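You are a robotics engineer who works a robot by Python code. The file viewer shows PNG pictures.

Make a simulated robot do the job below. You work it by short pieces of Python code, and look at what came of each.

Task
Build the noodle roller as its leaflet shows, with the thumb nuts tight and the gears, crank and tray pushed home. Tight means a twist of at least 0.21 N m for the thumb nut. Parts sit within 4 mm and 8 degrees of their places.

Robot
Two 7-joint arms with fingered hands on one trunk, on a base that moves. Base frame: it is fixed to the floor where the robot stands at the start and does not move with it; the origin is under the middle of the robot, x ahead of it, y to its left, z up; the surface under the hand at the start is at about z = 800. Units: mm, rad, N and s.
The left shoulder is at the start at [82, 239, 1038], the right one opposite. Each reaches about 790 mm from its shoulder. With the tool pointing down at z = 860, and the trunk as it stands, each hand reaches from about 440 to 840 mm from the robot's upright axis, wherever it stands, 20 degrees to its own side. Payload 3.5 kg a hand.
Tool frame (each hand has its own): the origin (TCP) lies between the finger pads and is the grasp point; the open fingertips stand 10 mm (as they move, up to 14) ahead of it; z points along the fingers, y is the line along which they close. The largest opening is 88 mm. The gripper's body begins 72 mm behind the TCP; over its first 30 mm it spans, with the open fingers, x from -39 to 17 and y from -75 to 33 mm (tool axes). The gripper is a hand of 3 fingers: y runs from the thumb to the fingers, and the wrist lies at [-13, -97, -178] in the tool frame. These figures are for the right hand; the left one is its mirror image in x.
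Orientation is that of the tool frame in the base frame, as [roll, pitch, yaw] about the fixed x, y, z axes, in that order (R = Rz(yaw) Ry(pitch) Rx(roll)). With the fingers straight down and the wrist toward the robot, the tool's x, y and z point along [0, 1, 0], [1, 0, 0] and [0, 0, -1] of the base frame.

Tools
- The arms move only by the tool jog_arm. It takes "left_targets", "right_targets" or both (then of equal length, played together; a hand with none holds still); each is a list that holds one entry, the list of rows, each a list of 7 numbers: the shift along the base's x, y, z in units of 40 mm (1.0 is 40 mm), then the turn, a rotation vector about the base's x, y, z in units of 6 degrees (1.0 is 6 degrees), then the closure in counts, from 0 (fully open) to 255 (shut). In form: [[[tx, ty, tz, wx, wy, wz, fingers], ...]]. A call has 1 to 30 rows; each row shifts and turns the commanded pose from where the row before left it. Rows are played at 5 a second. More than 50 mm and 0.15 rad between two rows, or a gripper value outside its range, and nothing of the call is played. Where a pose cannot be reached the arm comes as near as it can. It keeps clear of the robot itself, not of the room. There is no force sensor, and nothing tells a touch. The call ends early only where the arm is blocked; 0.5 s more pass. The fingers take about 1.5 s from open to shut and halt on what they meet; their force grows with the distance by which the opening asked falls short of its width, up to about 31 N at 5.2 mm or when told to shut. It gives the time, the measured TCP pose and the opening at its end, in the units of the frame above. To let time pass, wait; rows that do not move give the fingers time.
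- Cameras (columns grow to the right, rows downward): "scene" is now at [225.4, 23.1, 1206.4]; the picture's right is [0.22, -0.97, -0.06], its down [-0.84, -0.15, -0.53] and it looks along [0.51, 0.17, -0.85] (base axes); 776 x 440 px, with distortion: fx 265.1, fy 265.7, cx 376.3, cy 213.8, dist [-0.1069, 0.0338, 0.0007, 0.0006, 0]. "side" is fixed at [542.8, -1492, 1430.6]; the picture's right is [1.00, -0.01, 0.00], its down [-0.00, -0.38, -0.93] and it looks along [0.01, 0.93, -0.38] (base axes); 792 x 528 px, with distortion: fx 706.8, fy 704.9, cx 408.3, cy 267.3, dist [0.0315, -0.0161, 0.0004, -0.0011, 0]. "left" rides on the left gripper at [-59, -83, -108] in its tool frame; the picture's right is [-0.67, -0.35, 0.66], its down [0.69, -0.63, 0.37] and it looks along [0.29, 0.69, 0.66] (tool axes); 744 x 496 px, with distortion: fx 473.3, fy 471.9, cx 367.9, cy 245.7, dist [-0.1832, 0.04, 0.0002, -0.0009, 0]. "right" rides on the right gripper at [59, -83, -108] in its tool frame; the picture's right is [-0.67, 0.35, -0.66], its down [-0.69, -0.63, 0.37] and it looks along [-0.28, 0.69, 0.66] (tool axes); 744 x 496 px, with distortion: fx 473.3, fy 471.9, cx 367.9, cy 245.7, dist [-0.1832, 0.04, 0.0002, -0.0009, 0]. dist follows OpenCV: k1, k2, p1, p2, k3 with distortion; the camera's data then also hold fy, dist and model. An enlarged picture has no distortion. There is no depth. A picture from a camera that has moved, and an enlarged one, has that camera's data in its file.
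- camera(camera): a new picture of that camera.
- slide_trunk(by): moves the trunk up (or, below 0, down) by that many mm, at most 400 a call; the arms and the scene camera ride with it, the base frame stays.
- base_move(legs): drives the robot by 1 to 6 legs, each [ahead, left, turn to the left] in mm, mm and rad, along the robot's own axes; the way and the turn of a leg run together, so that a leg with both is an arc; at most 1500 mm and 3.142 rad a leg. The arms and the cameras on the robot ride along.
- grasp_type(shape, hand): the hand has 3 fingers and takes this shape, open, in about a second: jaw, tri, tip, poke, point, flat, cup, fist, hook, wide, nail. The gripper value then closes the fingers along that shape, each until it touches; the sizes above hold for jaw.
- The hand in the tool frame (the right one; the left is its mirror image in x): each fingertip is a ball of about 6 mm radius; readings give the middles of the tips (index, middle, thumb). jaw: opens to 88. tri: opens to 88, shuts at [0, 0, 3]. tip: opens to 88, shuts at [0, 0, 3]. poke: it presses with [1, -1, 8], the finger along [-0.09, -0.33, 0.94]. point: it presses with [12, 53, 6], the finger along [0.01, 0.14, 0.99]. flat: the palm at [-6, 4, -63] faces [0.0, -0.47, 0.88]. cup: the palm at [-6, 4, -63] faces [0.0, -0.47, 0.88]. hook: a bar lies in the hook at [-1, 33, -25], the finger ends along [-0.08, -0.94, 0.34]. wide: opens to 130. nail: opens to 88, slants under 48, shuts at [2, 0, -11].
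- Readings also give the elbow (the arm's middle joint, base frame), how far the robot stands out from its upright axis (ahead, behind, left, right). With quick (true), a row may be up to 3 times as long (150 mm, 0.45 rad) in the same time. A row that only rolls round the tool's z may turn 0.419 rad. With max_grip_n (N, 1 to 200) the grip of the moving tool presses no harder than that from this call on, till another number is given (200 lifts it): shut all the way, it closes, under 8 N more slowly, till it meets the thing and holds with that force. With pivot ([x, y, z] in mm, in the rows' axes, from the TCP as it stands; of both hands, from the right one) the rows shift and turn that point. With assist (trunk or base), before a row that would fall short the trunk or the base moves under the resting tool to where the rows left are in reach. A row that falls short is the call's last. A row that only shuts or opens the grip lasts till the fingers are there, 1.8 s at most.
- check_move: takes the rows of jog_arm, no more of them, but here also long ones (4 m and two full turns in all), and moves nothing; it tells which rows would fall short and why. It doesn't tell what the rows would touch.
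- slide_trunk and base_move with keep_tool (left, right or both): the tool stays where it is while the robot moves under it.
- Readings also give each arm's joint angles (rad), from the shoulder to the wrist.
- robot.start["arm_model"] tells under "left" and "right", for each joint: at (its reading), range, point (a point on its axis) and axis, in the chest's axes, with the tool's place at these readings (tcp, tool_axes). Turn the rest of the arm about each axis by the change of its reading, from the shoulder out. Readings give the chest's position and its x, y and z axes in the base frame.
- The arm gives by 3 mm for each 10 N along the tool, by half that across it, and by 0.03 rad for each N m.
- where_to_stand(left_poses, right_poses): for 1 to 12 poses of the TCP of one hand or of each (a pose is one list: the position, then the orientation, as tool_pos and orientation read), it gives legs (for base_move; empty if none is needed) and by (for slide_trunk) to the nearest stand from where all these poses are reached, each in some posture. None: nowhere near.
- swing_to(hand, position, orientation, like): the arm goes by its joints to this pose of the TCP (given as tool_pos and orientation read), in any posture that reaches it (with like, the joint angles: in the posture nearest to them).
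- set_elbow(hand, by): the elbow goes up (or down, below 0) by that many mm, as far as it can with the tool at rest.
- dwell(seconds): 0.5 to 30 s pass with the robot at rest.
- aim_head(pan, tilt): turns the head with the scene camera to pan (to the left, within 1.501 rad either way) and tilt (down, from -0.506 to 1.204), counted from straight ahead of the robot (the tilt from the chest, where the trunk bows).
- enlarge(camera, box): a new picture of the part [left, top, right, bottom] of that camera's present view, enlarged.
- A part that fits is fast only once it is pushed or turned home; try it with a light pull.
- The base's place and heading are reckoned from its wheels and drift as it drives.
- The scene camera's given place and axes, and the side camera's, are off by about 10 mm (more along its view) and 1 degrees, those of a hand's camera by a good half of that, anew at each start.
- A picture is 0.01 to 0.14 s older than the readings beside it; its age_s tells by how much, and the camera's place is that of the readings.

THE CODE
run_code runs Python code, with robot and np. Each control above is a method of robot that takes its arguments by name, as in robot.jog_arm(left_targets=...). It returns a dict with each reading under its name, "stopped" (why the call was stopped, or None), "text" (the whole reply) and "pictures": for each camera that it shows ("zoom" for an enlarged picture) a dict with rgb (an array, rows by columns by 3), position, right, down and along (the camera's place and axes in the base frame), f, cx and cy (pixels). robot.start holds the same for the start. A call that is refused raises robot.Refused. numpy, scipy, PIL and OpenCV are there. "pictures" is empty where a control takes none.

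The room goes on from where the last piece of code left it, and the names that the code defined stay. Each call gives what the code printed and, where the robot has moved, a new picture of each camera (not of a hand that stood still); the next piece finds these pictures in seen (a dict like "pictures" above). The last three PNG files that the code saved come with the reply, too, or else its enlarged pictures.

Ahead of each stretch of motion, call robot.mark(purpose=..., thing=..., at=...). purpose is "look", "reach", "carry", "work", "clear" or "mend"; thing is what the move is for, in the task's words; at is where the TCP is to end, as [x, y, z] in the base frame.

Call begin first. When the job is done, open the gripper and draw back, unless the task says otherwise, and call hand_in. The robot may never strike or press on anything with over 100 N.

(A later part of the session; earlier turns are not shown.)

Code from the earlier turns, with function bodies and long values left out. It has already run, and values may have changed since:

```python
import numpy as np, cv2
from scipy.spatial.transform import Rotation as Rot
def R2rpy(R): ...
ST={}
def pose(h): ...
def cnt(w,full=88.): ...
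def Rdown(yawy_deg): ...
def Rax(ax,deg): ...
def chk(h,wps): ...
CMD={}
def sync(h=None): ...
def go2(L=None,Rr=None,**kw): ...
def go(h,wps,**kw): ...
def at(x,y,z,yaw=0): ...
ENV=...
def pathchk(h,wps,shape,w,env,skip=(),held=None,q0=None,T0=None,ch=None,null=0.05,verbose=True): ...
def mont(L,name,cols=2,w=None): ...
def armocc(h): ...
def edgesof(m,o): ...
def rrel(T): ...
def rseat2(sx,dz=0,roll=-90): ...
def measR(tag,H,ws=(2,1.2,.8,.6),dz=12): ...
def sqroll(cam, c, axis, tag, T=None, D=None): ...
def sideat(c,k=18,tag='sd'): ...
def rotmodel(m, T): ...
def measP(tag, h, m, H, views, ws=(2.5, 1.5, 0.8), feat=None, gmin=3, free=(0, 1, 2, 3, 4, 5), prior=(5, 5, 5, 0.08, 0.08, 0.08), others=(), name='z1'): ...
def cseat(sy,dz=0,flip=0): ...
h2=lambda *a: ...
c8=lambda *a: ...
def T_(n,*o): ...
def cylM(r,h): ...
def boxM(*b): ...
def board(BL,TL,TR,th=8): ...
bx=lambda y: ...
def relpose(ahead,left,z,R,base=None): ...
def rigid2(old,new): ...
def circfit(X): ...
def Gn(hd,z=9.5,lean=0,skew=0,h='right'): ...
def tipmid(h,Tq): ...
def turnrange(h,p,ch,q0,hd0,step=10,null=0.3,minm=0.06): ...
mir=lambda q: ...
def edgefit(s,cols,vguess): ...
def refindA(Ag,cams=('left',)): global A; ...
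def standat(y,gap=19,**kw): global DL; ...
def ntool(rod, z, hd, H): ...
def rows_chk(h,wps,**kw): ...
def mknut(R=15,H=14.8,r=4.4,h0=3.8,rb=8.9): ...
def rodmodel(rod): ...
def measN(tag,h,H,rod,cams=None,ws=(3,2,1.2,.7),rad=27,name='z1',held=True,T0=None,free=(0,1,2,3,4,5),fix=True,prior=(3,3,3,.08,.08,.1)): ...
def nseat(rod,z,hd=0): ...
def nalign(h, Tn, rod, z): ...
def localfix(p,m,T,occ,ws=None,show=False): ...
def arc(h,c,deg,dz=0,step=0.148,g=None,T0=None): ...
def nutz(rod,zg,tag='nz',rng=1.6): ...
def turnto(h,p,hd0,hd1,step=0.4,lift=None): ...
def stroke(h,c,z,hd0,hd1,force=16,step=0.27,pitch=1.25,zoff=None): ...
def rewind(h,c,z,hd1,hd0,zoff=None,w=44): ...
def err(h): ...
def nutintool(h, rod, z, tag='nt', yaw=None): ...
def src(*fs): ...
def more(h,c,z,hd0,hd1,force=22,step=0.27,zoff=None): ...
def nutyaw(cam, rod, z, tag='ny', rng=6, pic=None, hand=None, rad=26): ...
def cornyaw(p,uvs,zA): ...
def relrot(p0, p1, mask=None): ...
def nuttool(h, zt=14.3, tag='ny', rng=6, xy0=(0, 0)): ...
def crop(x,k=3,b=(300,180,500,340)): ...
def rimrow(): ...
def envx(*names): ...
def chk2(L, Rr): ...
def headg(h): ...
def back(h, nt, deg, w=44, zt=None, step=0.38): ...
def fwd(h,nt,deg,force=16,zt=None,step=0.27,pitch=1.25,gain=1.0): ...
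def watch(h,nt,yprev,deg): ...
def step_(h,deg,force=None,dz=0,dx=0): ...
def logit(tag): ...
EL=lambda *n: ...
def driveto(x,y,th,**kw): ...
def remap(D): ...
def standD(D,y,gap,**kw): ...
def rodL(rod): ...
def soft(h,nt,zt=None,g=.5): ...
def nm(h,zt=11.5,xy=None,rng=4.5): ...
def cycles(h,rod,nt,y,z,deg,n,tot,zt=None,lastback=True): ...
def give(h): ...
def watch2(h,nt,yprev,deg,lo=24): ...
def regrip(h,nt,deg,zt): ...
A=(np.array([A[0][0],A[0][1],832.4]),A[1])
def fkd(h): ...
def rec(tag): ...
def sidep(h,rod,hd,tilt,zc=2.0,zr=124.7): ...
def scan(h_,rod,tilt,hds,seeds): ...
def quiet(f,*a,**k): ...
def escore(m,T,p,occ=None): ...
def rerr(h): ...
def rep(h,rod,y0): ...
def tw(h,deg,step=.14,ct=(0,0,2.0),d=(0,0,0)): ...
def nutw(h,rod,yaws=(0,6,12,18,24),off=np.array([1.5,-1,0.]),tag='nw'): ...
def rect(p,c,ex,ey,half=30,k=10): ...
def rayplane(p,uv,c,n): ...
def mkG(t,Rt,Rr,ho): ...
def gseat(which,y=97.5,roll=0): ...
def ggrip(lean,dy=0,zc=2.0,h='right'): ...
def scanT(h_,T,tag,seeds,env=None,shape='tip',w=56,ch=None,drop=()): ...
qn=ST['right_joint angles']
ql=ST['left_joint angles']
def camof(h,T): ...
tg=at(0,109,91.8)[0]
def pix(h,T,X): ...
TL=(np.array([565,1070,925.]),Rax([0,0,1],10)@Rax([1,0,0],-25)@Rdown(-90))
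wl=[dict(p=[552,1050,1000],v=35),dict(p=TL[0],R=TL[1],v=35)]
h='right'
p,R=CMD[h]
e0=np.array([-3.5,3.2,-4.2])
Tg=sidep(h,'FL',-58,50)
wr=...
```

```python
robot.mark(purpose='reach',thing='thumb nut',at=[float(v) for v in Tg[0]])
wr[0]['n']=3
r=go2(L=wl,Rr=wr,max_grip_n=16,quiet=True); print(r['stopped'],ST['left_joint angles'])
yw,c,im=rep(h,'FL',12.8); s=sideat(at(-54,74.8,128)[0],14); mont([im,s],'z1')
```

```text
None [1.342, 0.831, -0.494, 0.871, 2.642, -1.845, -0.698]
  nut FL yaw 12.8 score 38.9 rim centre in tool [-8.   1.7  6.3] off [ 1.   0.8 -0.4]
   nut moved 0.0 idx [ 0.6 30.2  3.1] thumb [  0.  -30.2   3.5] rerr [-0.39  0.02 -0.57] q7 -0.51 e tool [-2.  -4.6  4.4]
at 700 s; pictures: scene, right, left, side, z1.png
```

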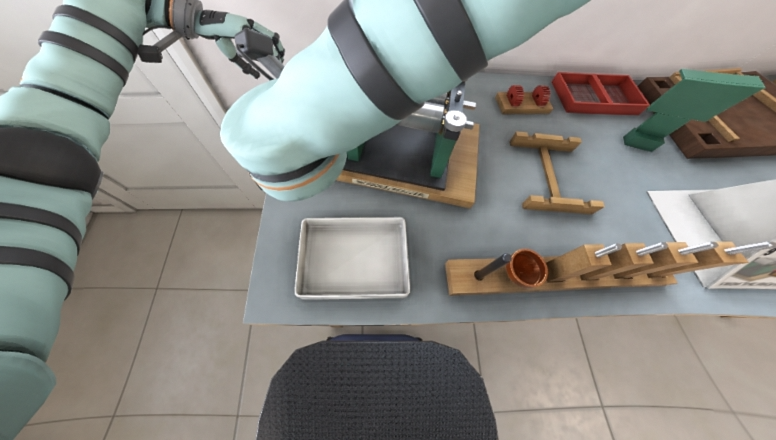

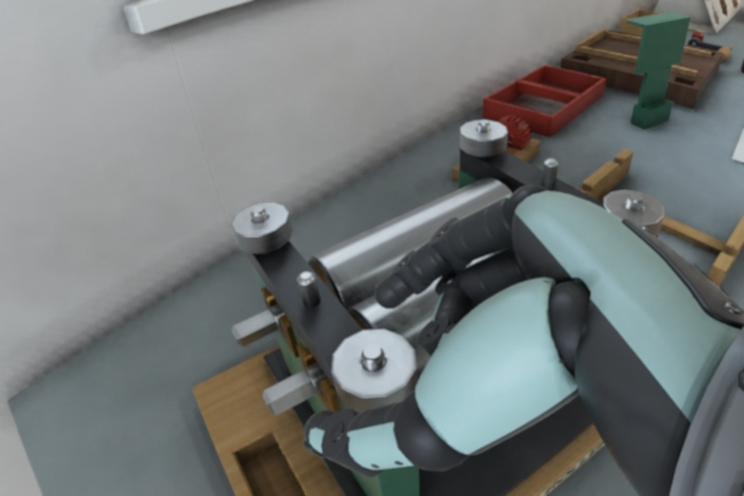

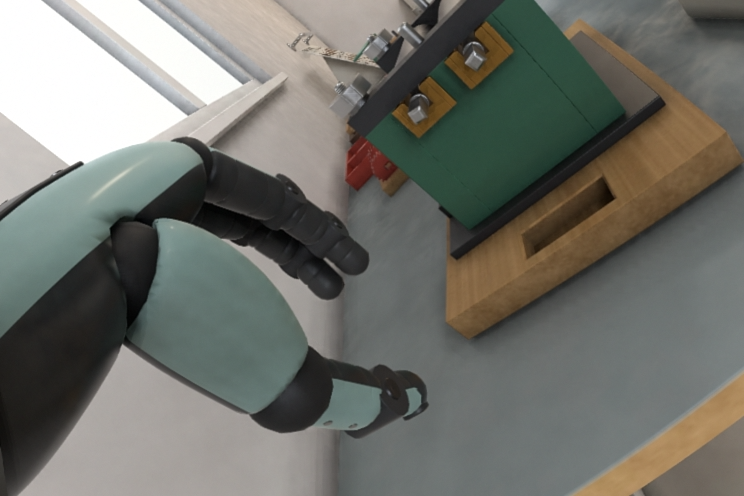

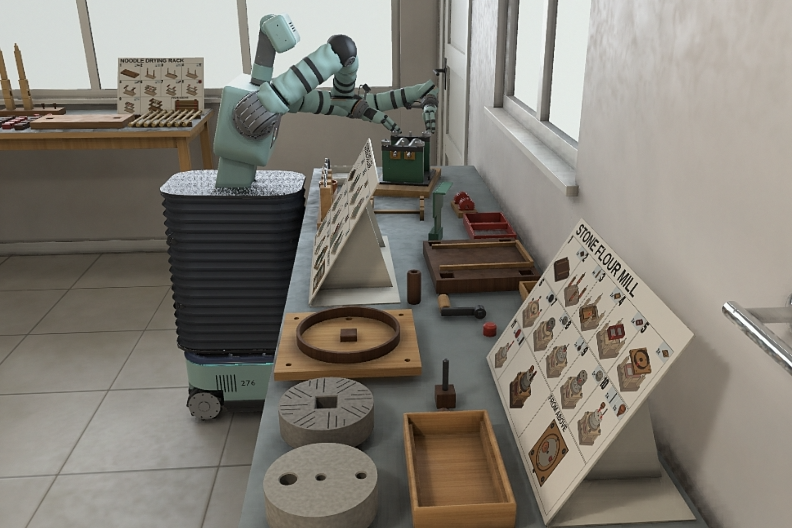

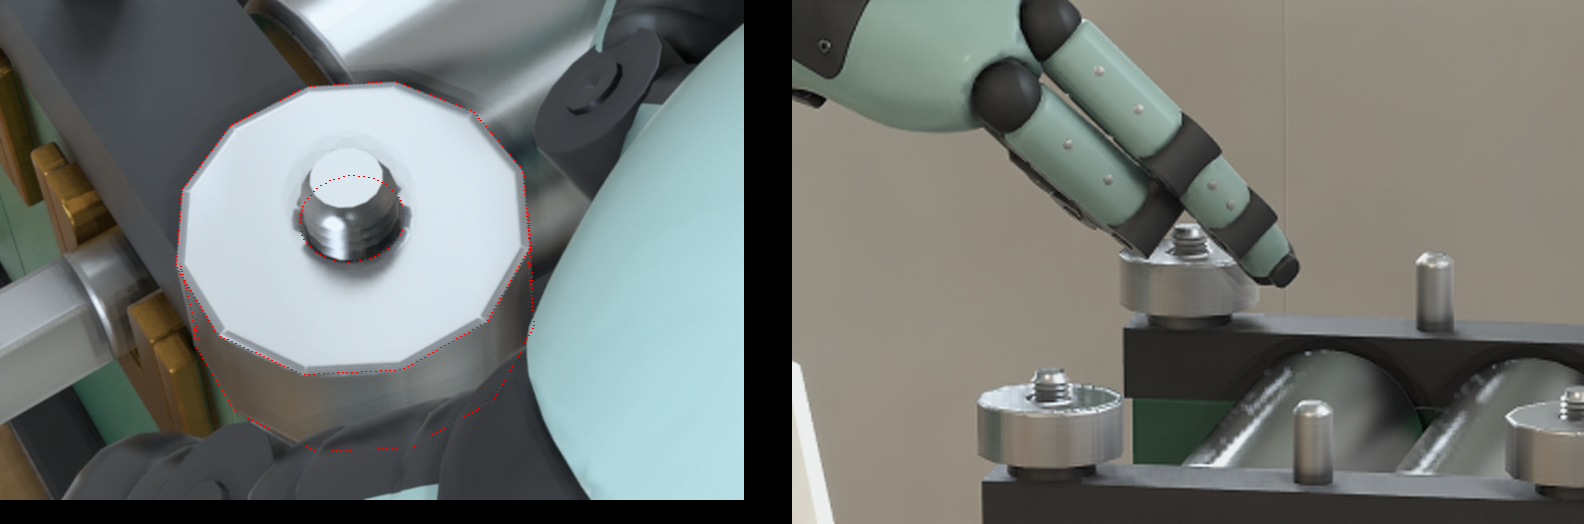

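```python
robot.mark(purpose='work',thing='thumb nut',at=[float(v) for v in CMD[h][0]-[0,0,10]])
p,R=CMD[h]; p1=p+R@(c-np.array([-0.3,0.8,2.2])); print(p1-p)
r=go(h,[dict(p=p1,v=10),dict(g=255,gnow=True),dict(g=255,gnow=True,n=1)],max_grip_n=200,quiet=True)
yw,c,im0=rep(h,'FL',yw)
if np.abs(c-[0.,.8,2.4]).max()<2.4:
    r=tw(h,38); yw,c,im=rep(h,'FL',yw)
s=sideat(at(-54,74.8,128)[0],14); mont([im0,im,s],'z1')
```

```text
[-1.071 -1.684 -8.56 ]
  nut FL yaw 13.0 score 32.7 rim centre in tool [ 0.2 -0.4  3.4] off [1.6 1.3 0.4]
   nut moved -0.3 idx [-1.  16.2  3.5] thumb [  0.6 -19.1   2.8] rerr [-0.36 -0.03 -0.5 ] q7 -0.48 e tool [-1.8 -2.9  3.2]
  nut FL yaw 7.8 score 35.9 rim centre in tool [-0.9  1.2  3.2] off [1.  0.5 0. ]
   nut moved 5.2 idx [ 0.4 17.7  4.6] thumb [ -3.3 -16.9   3.2] rerr [ 7.95 -0.29 -7.12] q7 -5.87 e tool [-4.2 -4.6  1.3]
at 704 s; pictures: scene, right, side, z1.png
```

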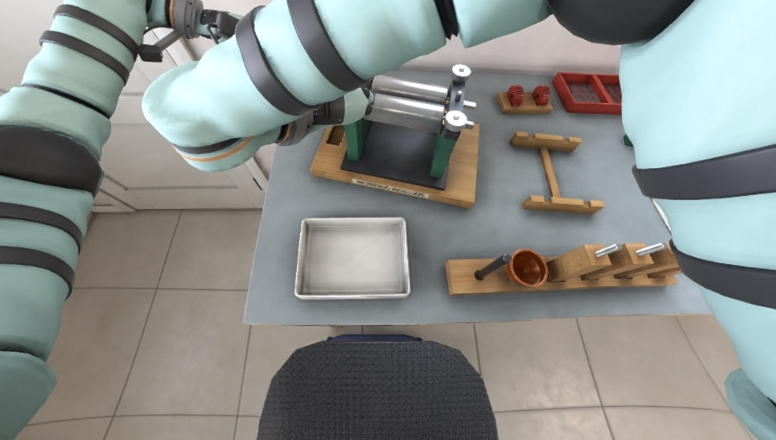

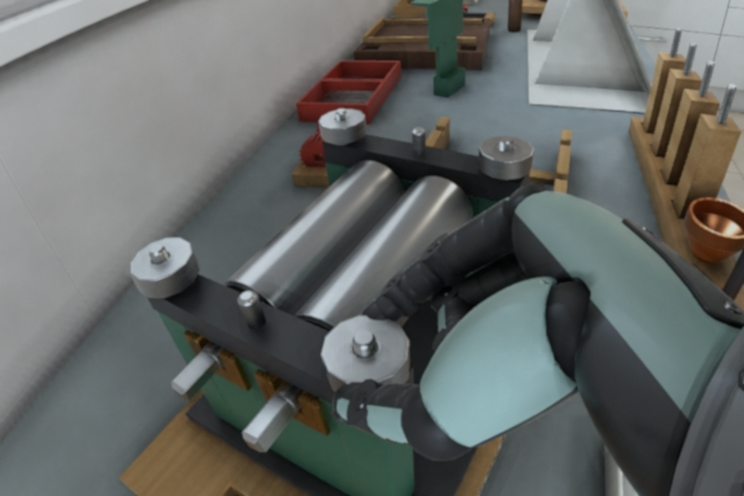

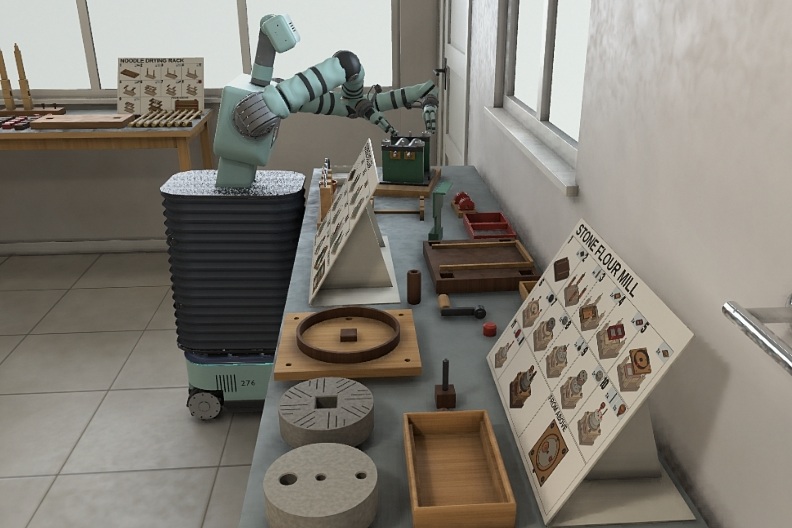

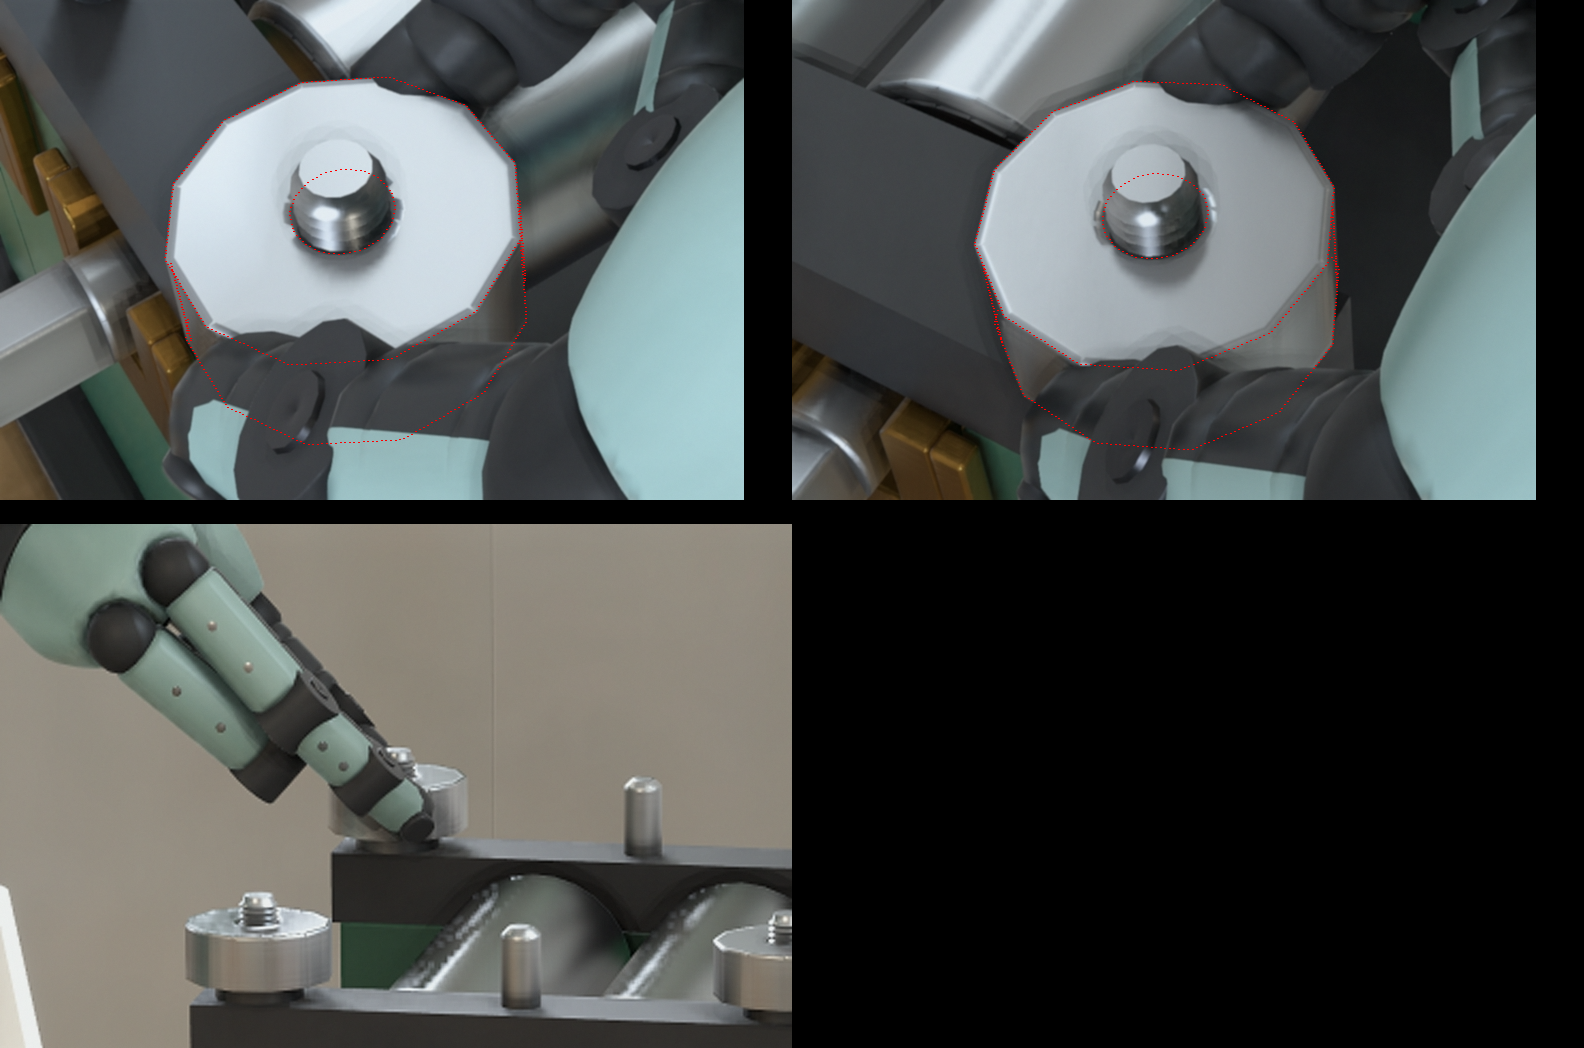

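```python
print(r['stopped']); print(r['text'][:1500]); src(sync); print(headg(h))
```

```text
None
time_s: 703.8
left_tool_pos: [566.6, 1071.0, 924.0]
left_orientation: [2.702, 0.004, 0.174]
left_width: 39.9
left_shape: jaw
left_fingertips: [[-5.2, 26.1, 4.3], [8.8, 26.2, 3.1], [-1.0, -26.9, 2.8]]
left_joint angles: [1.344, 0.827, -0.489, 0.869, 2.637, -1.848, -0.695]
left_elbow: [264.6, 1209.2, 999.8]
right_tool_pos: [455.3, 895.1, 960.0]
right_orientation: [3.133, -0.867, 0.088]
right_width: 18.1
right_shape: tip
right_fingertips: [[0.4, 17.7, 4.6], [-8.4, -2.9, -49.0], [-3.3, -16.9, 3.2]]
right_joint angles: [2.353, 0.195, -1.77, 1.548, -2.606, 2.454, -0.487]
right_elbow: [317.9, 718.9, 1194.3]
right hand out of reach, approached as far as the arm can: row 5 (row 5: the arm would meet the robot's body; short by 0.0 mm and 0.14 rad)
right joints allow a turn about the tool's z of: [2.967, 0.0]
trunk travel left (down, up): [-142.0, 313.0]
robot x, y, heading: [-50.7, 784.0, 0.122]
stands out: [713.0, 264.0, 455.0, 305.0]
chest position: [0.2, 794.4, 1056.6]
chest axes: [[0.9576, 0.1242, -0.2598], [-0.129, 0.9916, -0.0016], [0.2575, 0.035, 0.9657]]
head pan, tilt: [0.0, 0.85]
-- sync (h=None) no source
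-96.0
at 704 s; pictures: none, as the robot has not moved
```

```python
Rm=pose(h)[1]; CMD[h]=(CMD[h][0],Rm@Rot.from_rotvec(np.radians([-.48,.25,.55])).as_matrix()); print(headg(h))
qn=ST['right_joint angles']
for rod in ('FL','BL'):
    for hd in (-20,-30,-40):
        scanT('right',sidep('right',rod,hd,50),'R %s %d'%(rod,hd),[qn],w=48,drop=())
p,R=CMD[h]; cN=p+R@np.array([0,0,2.])
w2=arc(h,cN,52,step=.3); chk(h,w2)
Tb=sidep(h,'BL',-45,50); w3=[dict(p=Tb[0]+[3,-3,4],R=Tb[1])]+arc(h,Tb[0]+[3,-3,4],-55,step=.1,T0=(Tb[0]+[3,-3,4],Tb[1])); chk(h,w3)
```

```text
-86.054942454014
R FL -20 X
R FL -30 m0.10 [ 2.4  0.6 -2.   2.2 -2.8  1.5 -0.2] el [ 336.  598. 1245.] asm:itip:3 posts:upper:129 spindle:forearm:143
R FL -40 m0.24 [ 2.5  0.5 -2.   2.1 -2.6  1.6 -0.2] el [ 320.  637. 1258.] asm:itip:5 posts:upper:134 table:itip:150
R BL -20 m0.08 [ 2.1  0.9 -1.7  1.9 -2.8  1.1 -0.7] el [ 373.  514. 1159.] asm:ttip:3 posts:upper:98 spindle:upper:135
R BL -30 m0.11 [ 2.2  0.7 -1.9  1.9 -2.8  1.2 -0.5] el [ 364.  555. 1196.] asm:ttip:4 posts:upper:112 spindle:upper:145
R BL -40 m0.21 [ 2.3  0.6 -2.   1.8 -2.6  1.3 -0.4] el [ 352.  597. 1218.] asm:ttip:5 posts:upper:121 table:itip:150
right 4 rows: every row is in reach
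right fingertips at the last pose, as now bent (base frame): [[473.0, 881.0, 962.0], [431.0, 854.0, 989.0], [443.0, 896.0, 959.0]]
right 12 rows: right hand would fall short: row 12 (row 12: the arm would meet the robot's body; short by 0.0 mm and 0.14 rad; the last pose is in reach with the trunk moved by -100.0 mm; with assist the robot looks for a place from which the rows are in reach)
right fingertips at the last pose, as now bent (base frame): [[566.0, 862.0, 960.0], [523.0, 889.0, 987.0], [567.0, 896.0, 958.0]]
at 704 s; pictures: scene, side
```

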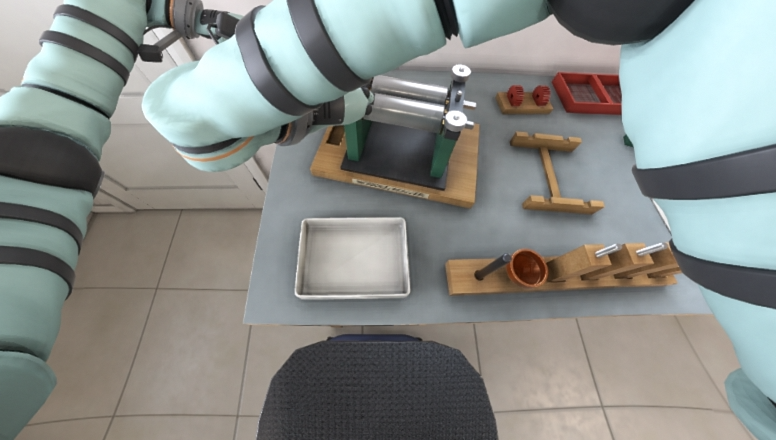

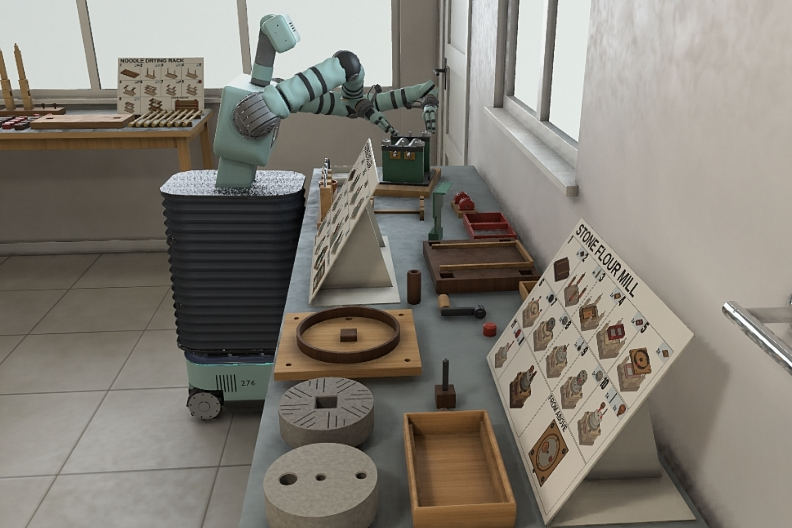

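```python
p,R=CMD[h]; cN=p+R@np.array([0,0,2.])
w2=[dict(g=cnt(46),gnow=True,n=2)]+arc(h,cN,47,step=.3)
r=go(h,w2,quick=True,quiet=True); print(r['stopped'],headg(h))
yw,c,im0=rep(h,'FL',yw)
p,R=CMD[h]; dl=c-np.array([-0.3,0.8,2.2]); print(dl)
if np.abs(dl).max()<4:
    r=go(h,[dict(p=p+R@dl*.8,v=10,g=255,gnow=True),dict(g=255,gnow=True),dict(g=255,gnow=True,n=2)],max_grip_n=200,quiet=True)
    yw,c,im0=rep(h,'FL',yw)
    if np.abs(c-[0.,.8,2.4]).max()<2.6:
        r=tw(h,42); yw,c,im=rep(h,'FL',yw)
s=sideat(at(-54,74.8,128)[0],14); mont([im0,im,s],'z1')
```

```text
None -39.054942454014004
  nut FL yaw 9.0 score 43.3 rim centre in tool [1.4 0.8 4.2] off [ 0.2  0.4 -0.5]
   nut moved -1.1 idx [-0.3 28.7  3.4] thumb [ -0.6 -30.    1.9] rerr [ 0.13  0.03 -0.06] q7 -0.03 e tool [-2.2 -2.5  3.7]
[ 1.681 -0.032  2.046]
  nut FL yaw 8.8 score 36.5 rim centre in tool [-0.5  0.4  1.3] off [ 1.3 -0.2  1.1]
   nut moved 0.1 idx [ 0.9 19.   3.4] thumb [ -0.1 -19.7   1.9] rerr [-0.09 -0.14 -0.02] q7 -0.09 e tool [-3.5 -4.2  3.7]
  nut FL yaw 3.0 score 20.9 rim centre in tool [-4.4  1.  -5. ] off [ 1.8 -0.3  0.8]
   nut moved 5.9 idx [ 1.5 12.6  2. ] thumb [  3.2 -13.8   1.4] rerr [-0.09 -0.02 -0.35] q7 -0.33 e tool [ 0.  -2.6  8.4]
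at 710 s; pictures: scene, right, side, z1.png
```

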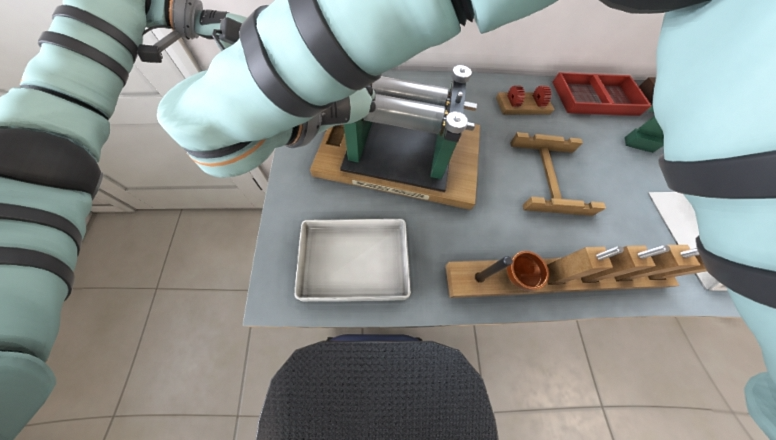

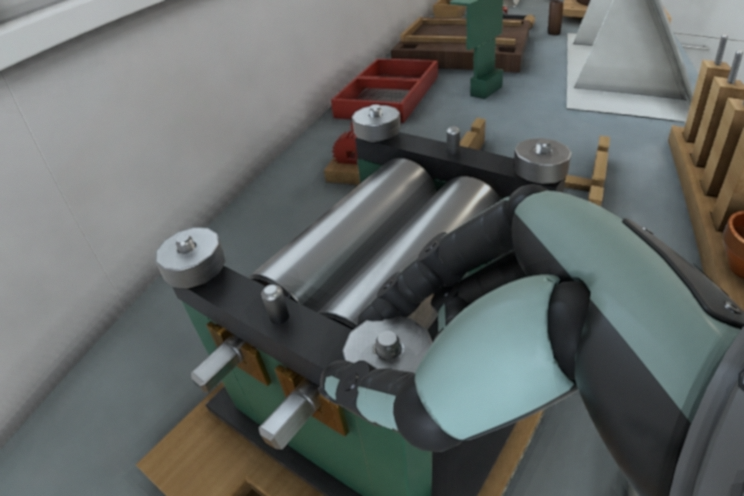

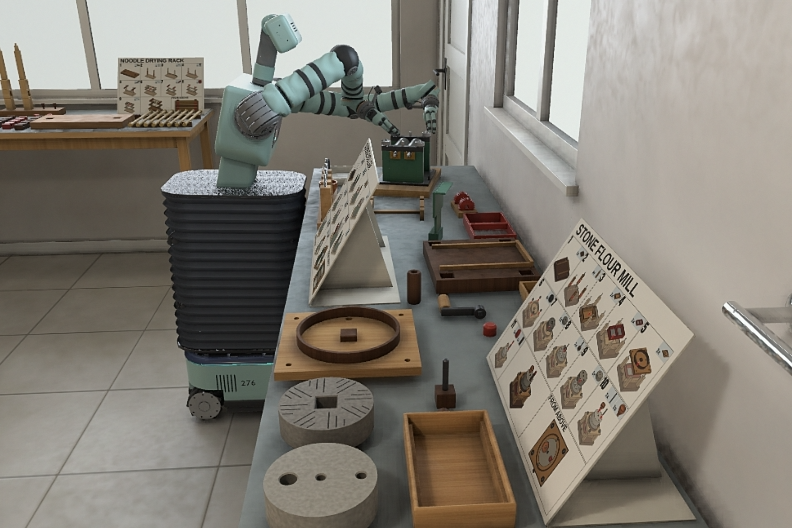

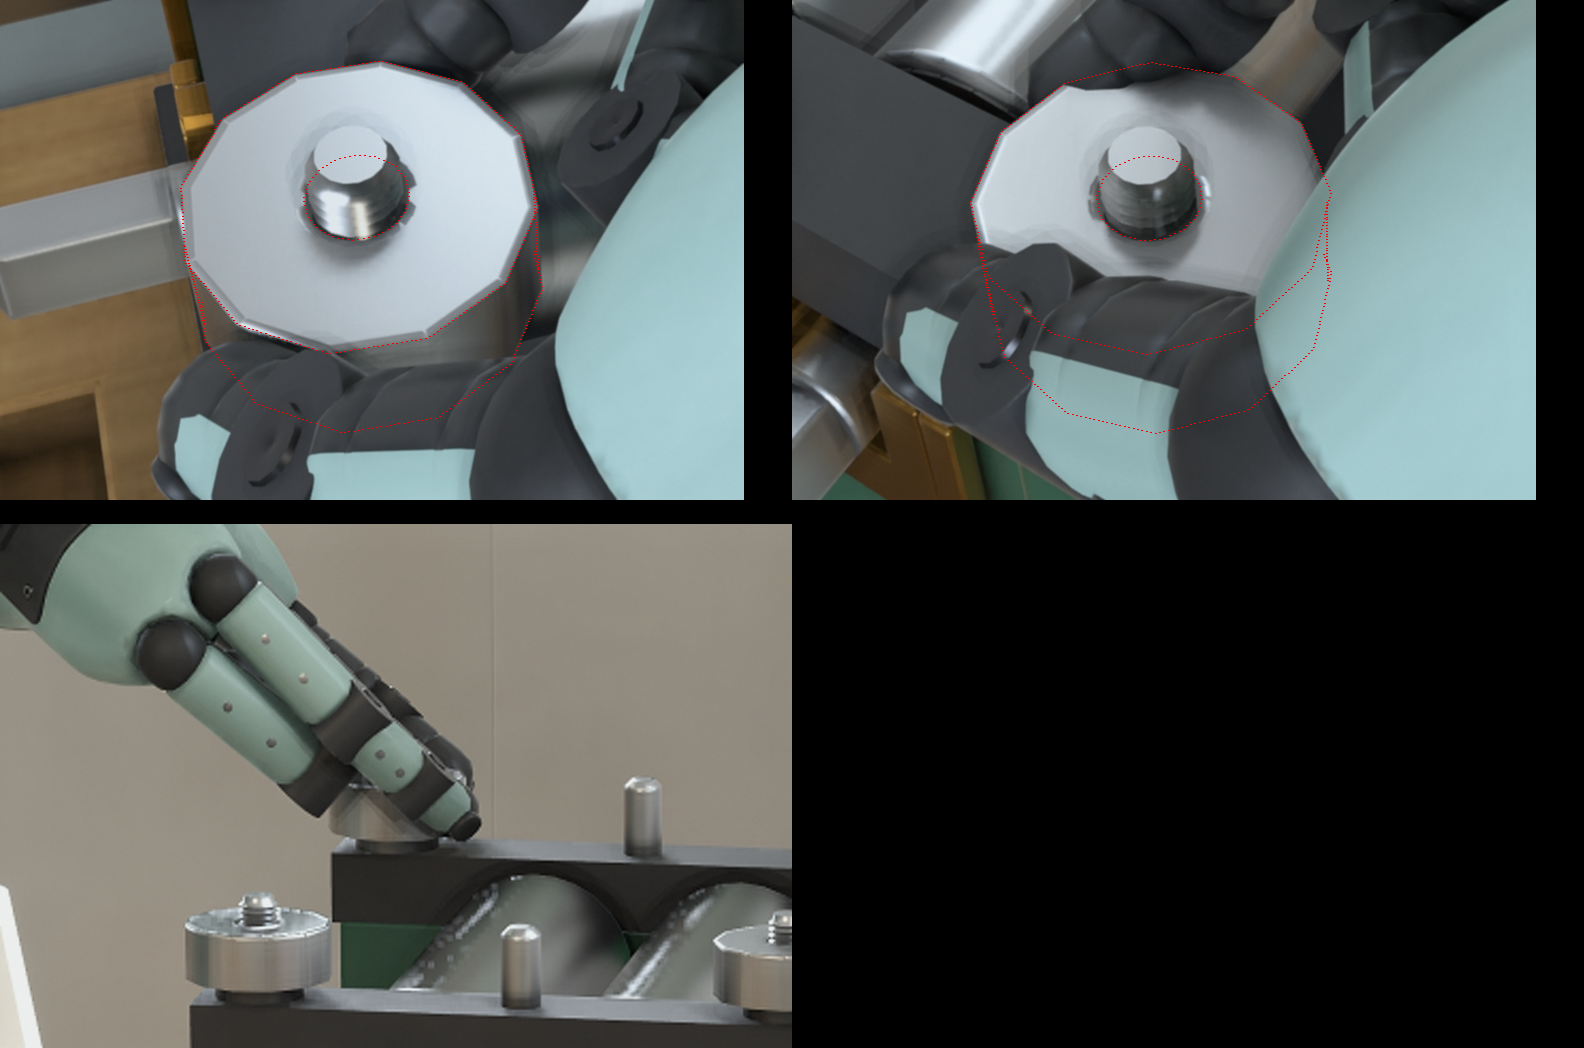

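```python
p,R=CMD[h]; e0=np.array([-3.0,3.2,-4.2]); Tg=sidep(h,'BL',-42,50)
robot.mark(purpose='reach',thing='thumb nut',at=[float(v) for v in Tg[0]])
wps=[dict(g=cnt(48),gnow=True),dict(p=p+[0,0,30]-R[:,2]*4,v=20),dict(p=Tg[0]-e0+[-4,0,30],R=Tg[1],v=35,w=.14),dict(p=Tg[0]-e0+[0,0,10],v=12)]
pathchk(h,wps,'tip',48,ENV)
r=go(h,wps,max_grip_n=16,quiet=True); print(r['stopped'],[k for k in r if 'reach' in k])
yw,c,im=rep(h,'BL',9.6); s=sideat(at(54,74.8,128)[0],14); mont([im,s],'z1')
```

```text
wp 0 [458. 892. 964.] (5.3, 'asm', 'ttip')  m 0.45 e 0 [ 2.44  0.21 -1.86  1.62 -2.41  2.23 -0.34] [ 314.  719. 1216.]
  wp 1 [455. 891. 997.] (14.1, 'asm', 'ttip')  m 0.44 e 0 [ 2.53  0.24 -1.86  1.62 -2.33  2.2  -0.37] [ 300.  715. 1242.]
  wp 2 [561. 880. 993.] (24.4, 'asm', 'itip')  m 0.27 e 0 [ 2.37  0.66 -1.93  1.83 -2.6   1.42 -0.45] [ 349.  588. 1232.]
  wp 3 [565. 880. 973.] (7.7, 'asm', 'ttip')  m 0.23 e 0 [ 2.34  0.63 -1.96  1.82 -2.63  1.41 -0.41] [ 355.  593. 1221.]
None []
  nut BL yaw 9.1 score 37.5 rim centre in tool [-8.7  2.1  7.8] off [ 2.2 -1.6 -1.8]
   nut moved 0.5 idx [-0.4 29.9  3.1] thumb [ -0.5 -30.8   2.3] rerr [-0.05 -0.03 -0.56] q7 -0.51 e tool [-1.4 -4.1  5.8]
at 713 s; pictures: scene, right, side, z1.png
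```

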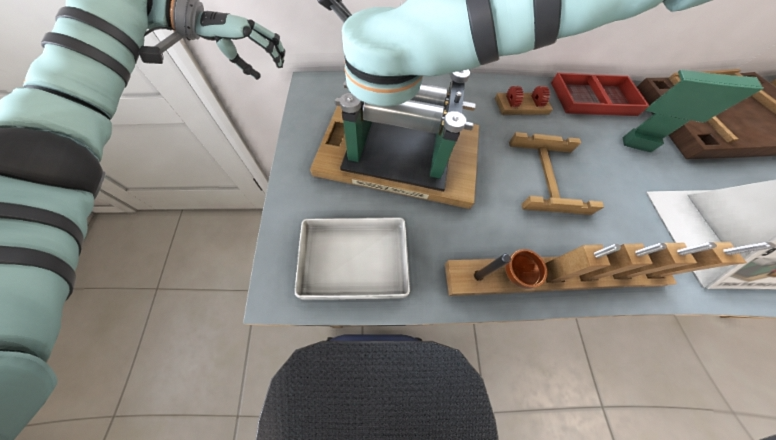

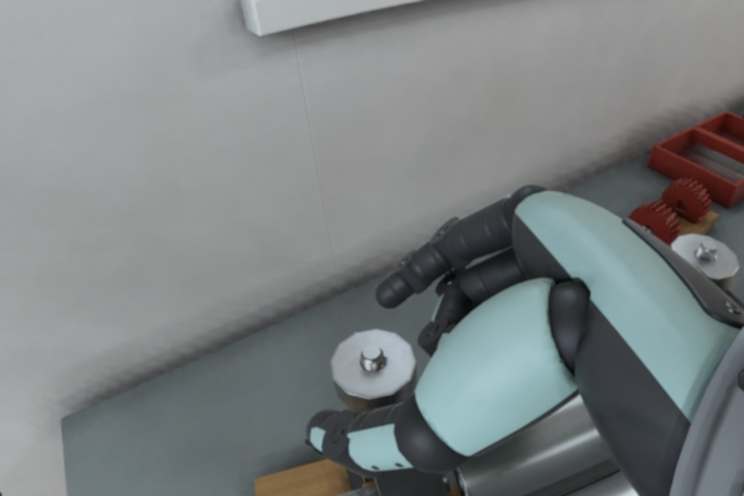

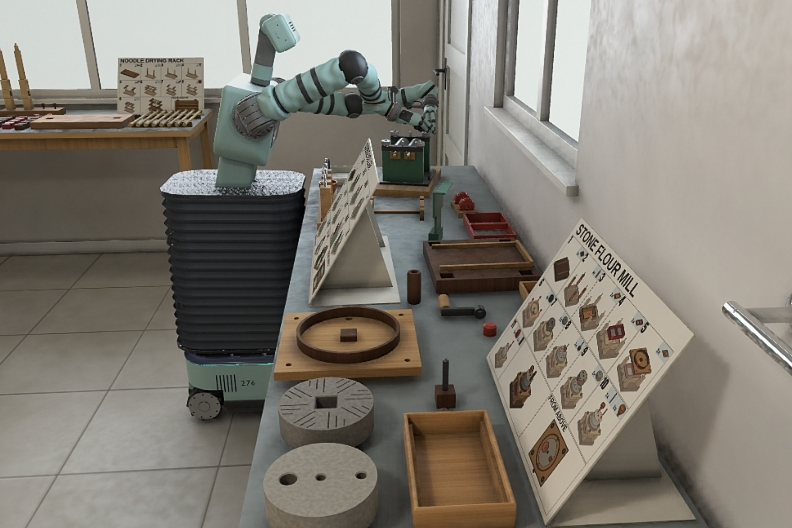

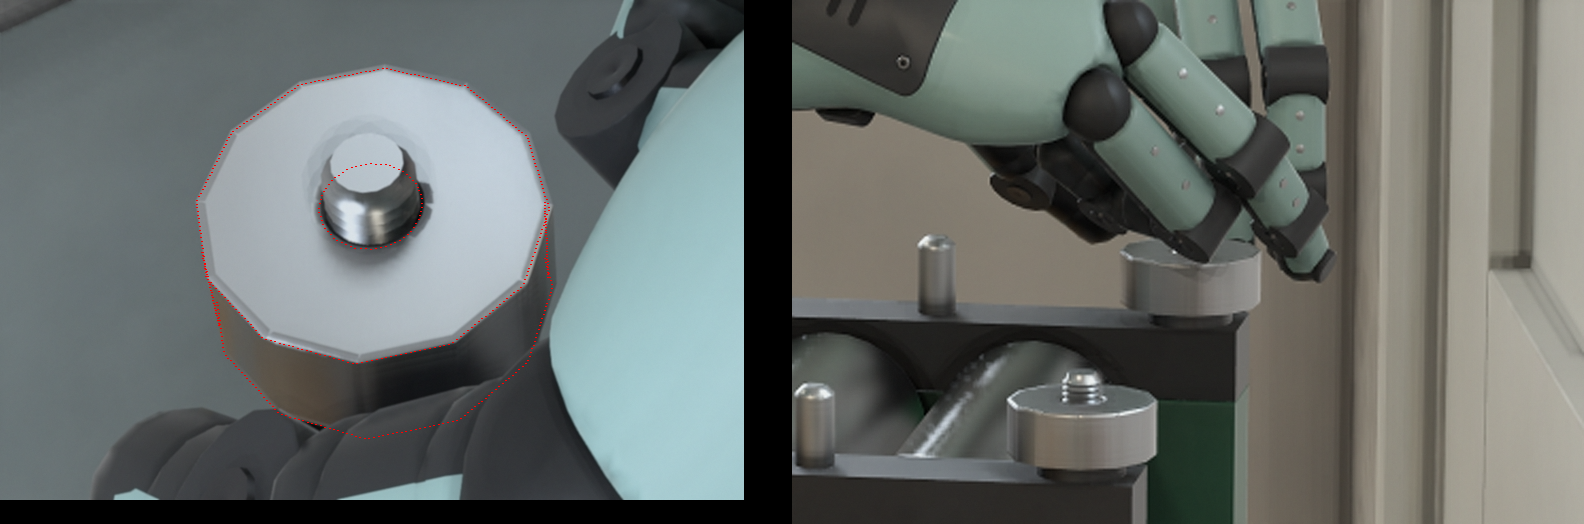

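```python
robot.mark(purpose='work',thing='thumb nut',at=[float(v) for v in CMD[h][0]-[0,0,10]])
p,R=CMD[h]; p1=p+R@(np.array([-7.9,1.0,6.5])-np.array([-0.1,0.8,2.4])); print(p1-p)
r=go(h,[dict(p=p1,v=10),dict(g=255,gnow=True),dict(g=255,gnow=True,n=1)],max_grip_n=200,quiet=True)
yw,c,im0=rep(h,'BL',9.3)
if np.abs(c-[0.,.8,2.8]).max()<2.4:
    r=tw(h,30); yw,c,im=rep(h,'BL',yw)
s=sideat(at(54,74.8,128)[0],14); mont([im0,im,s],'z1')
```

```text
[-1.105 -1.526 -8.611]
  nut BL yaw 7.2 score 34.3 rim centre in tool [-0.7  1.9  3.6] off [ 2.8 -0.  -1.8]
   nut moved 2.1 idx [ 0.  17.3  3.1] thumb [ -0.3 -17.9   2.5] rerr [-0.14 -0.04 -0.49] q7 -0.45 e tool [-1.4 -3.5  6.2]
  nut BL yaw 25.5 score 32.9 rim centre in tool [-2.4  3.3  4.1] off [ 1.4 -0.4 -2.9]
   nut moved 11.7 idx [ 0.8 16.3  2.8] thumb [ -2.7 -16.8   0.8] rerr [ 0.51 -0.04 -0.4 ] q7 -0.34 e tool [-2.4 -4.8  4.4]
at 717 s; pictures: scene, right, side, z1.png
```

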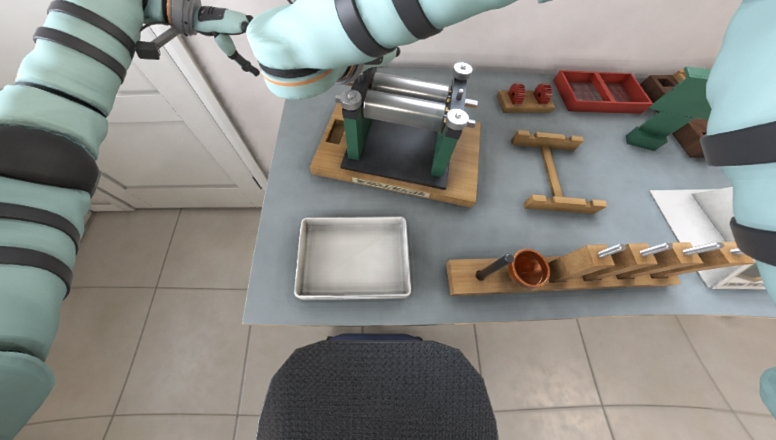

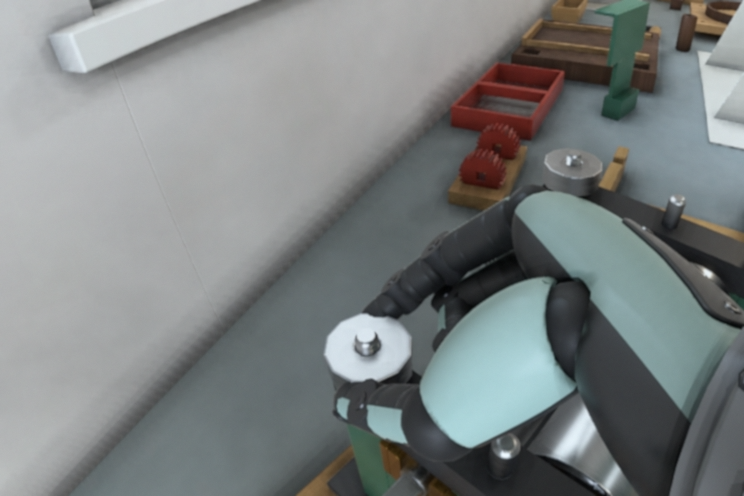

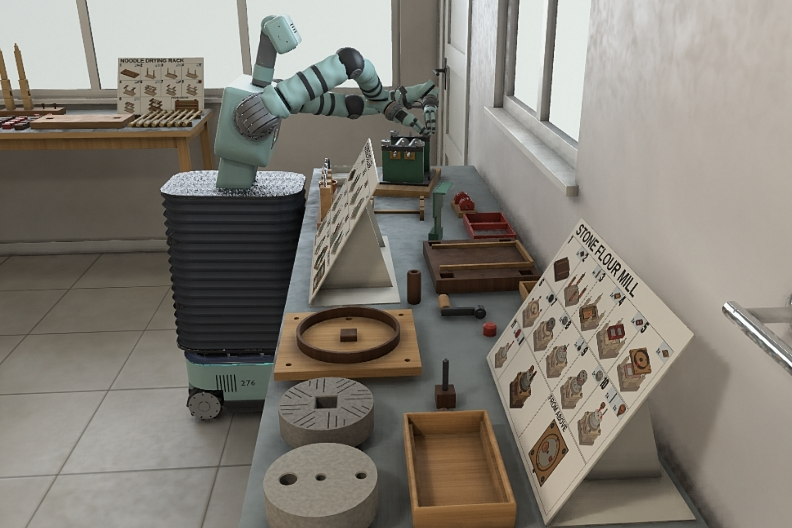

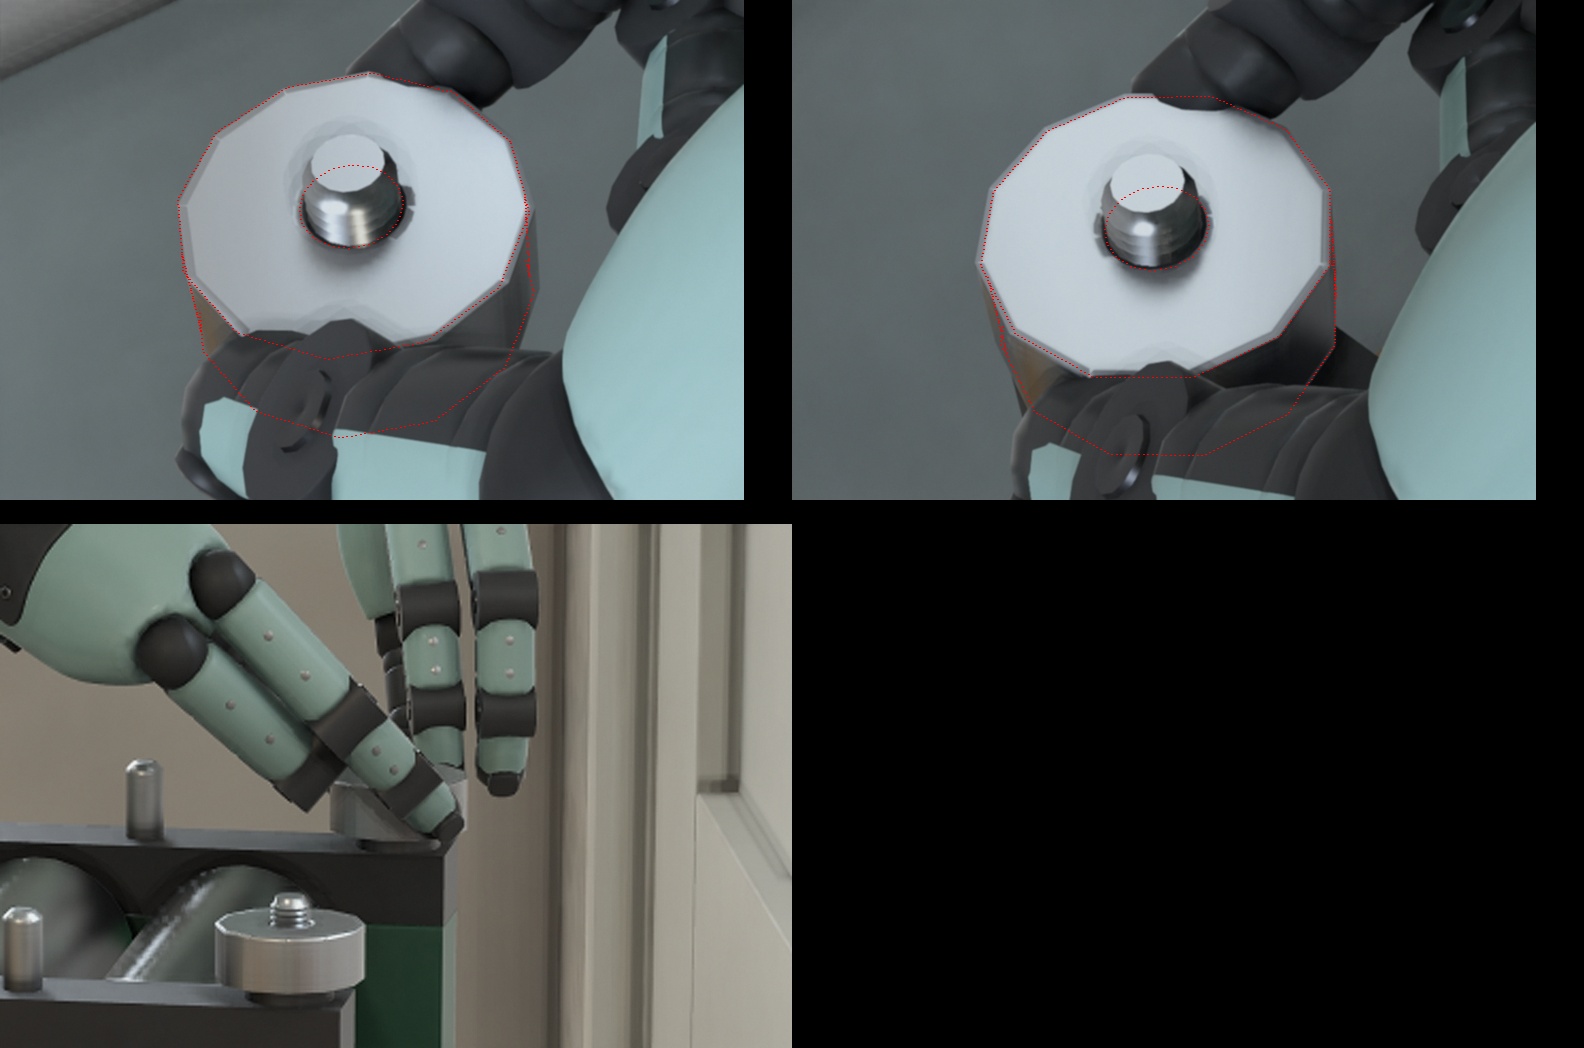

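```python
p,R=CMD[h]; chk(h,arc(h,p+R@np.array([0,0,2.]),-17,step=.1))
r=tw(h,17); print([k for k in r if 'reach' in k]); yw,c,im=rep(h,'BL',yw); s=sideat(at(54,74.8,128)[0],14); mont([im,s],'z1')
```

```text
right 3 rows: every row is in reach
right fingertips at the last pose, as now bent (base frame): [[565.0, 861.0, 963.0], [520.0, 880.0, 990.0], [561.0, 895.0, 961.0]]
[]
  nut BL yaw 16.2 score 31.8 rim centre in tool [-0.9  0.1 -0.3] off [ 1.1 -1.8  0.6]
   nut moved 9.3 idx [ 0.8 15.1  2.9] thumb [  2.6 -18.2   1.3] rerr [ 0.41 -0.21 -0.76] q7 -0.74 e tool [-3.3 -2.4  4.9]
at 719 s; pictures: scene, right, side, z1.png
```

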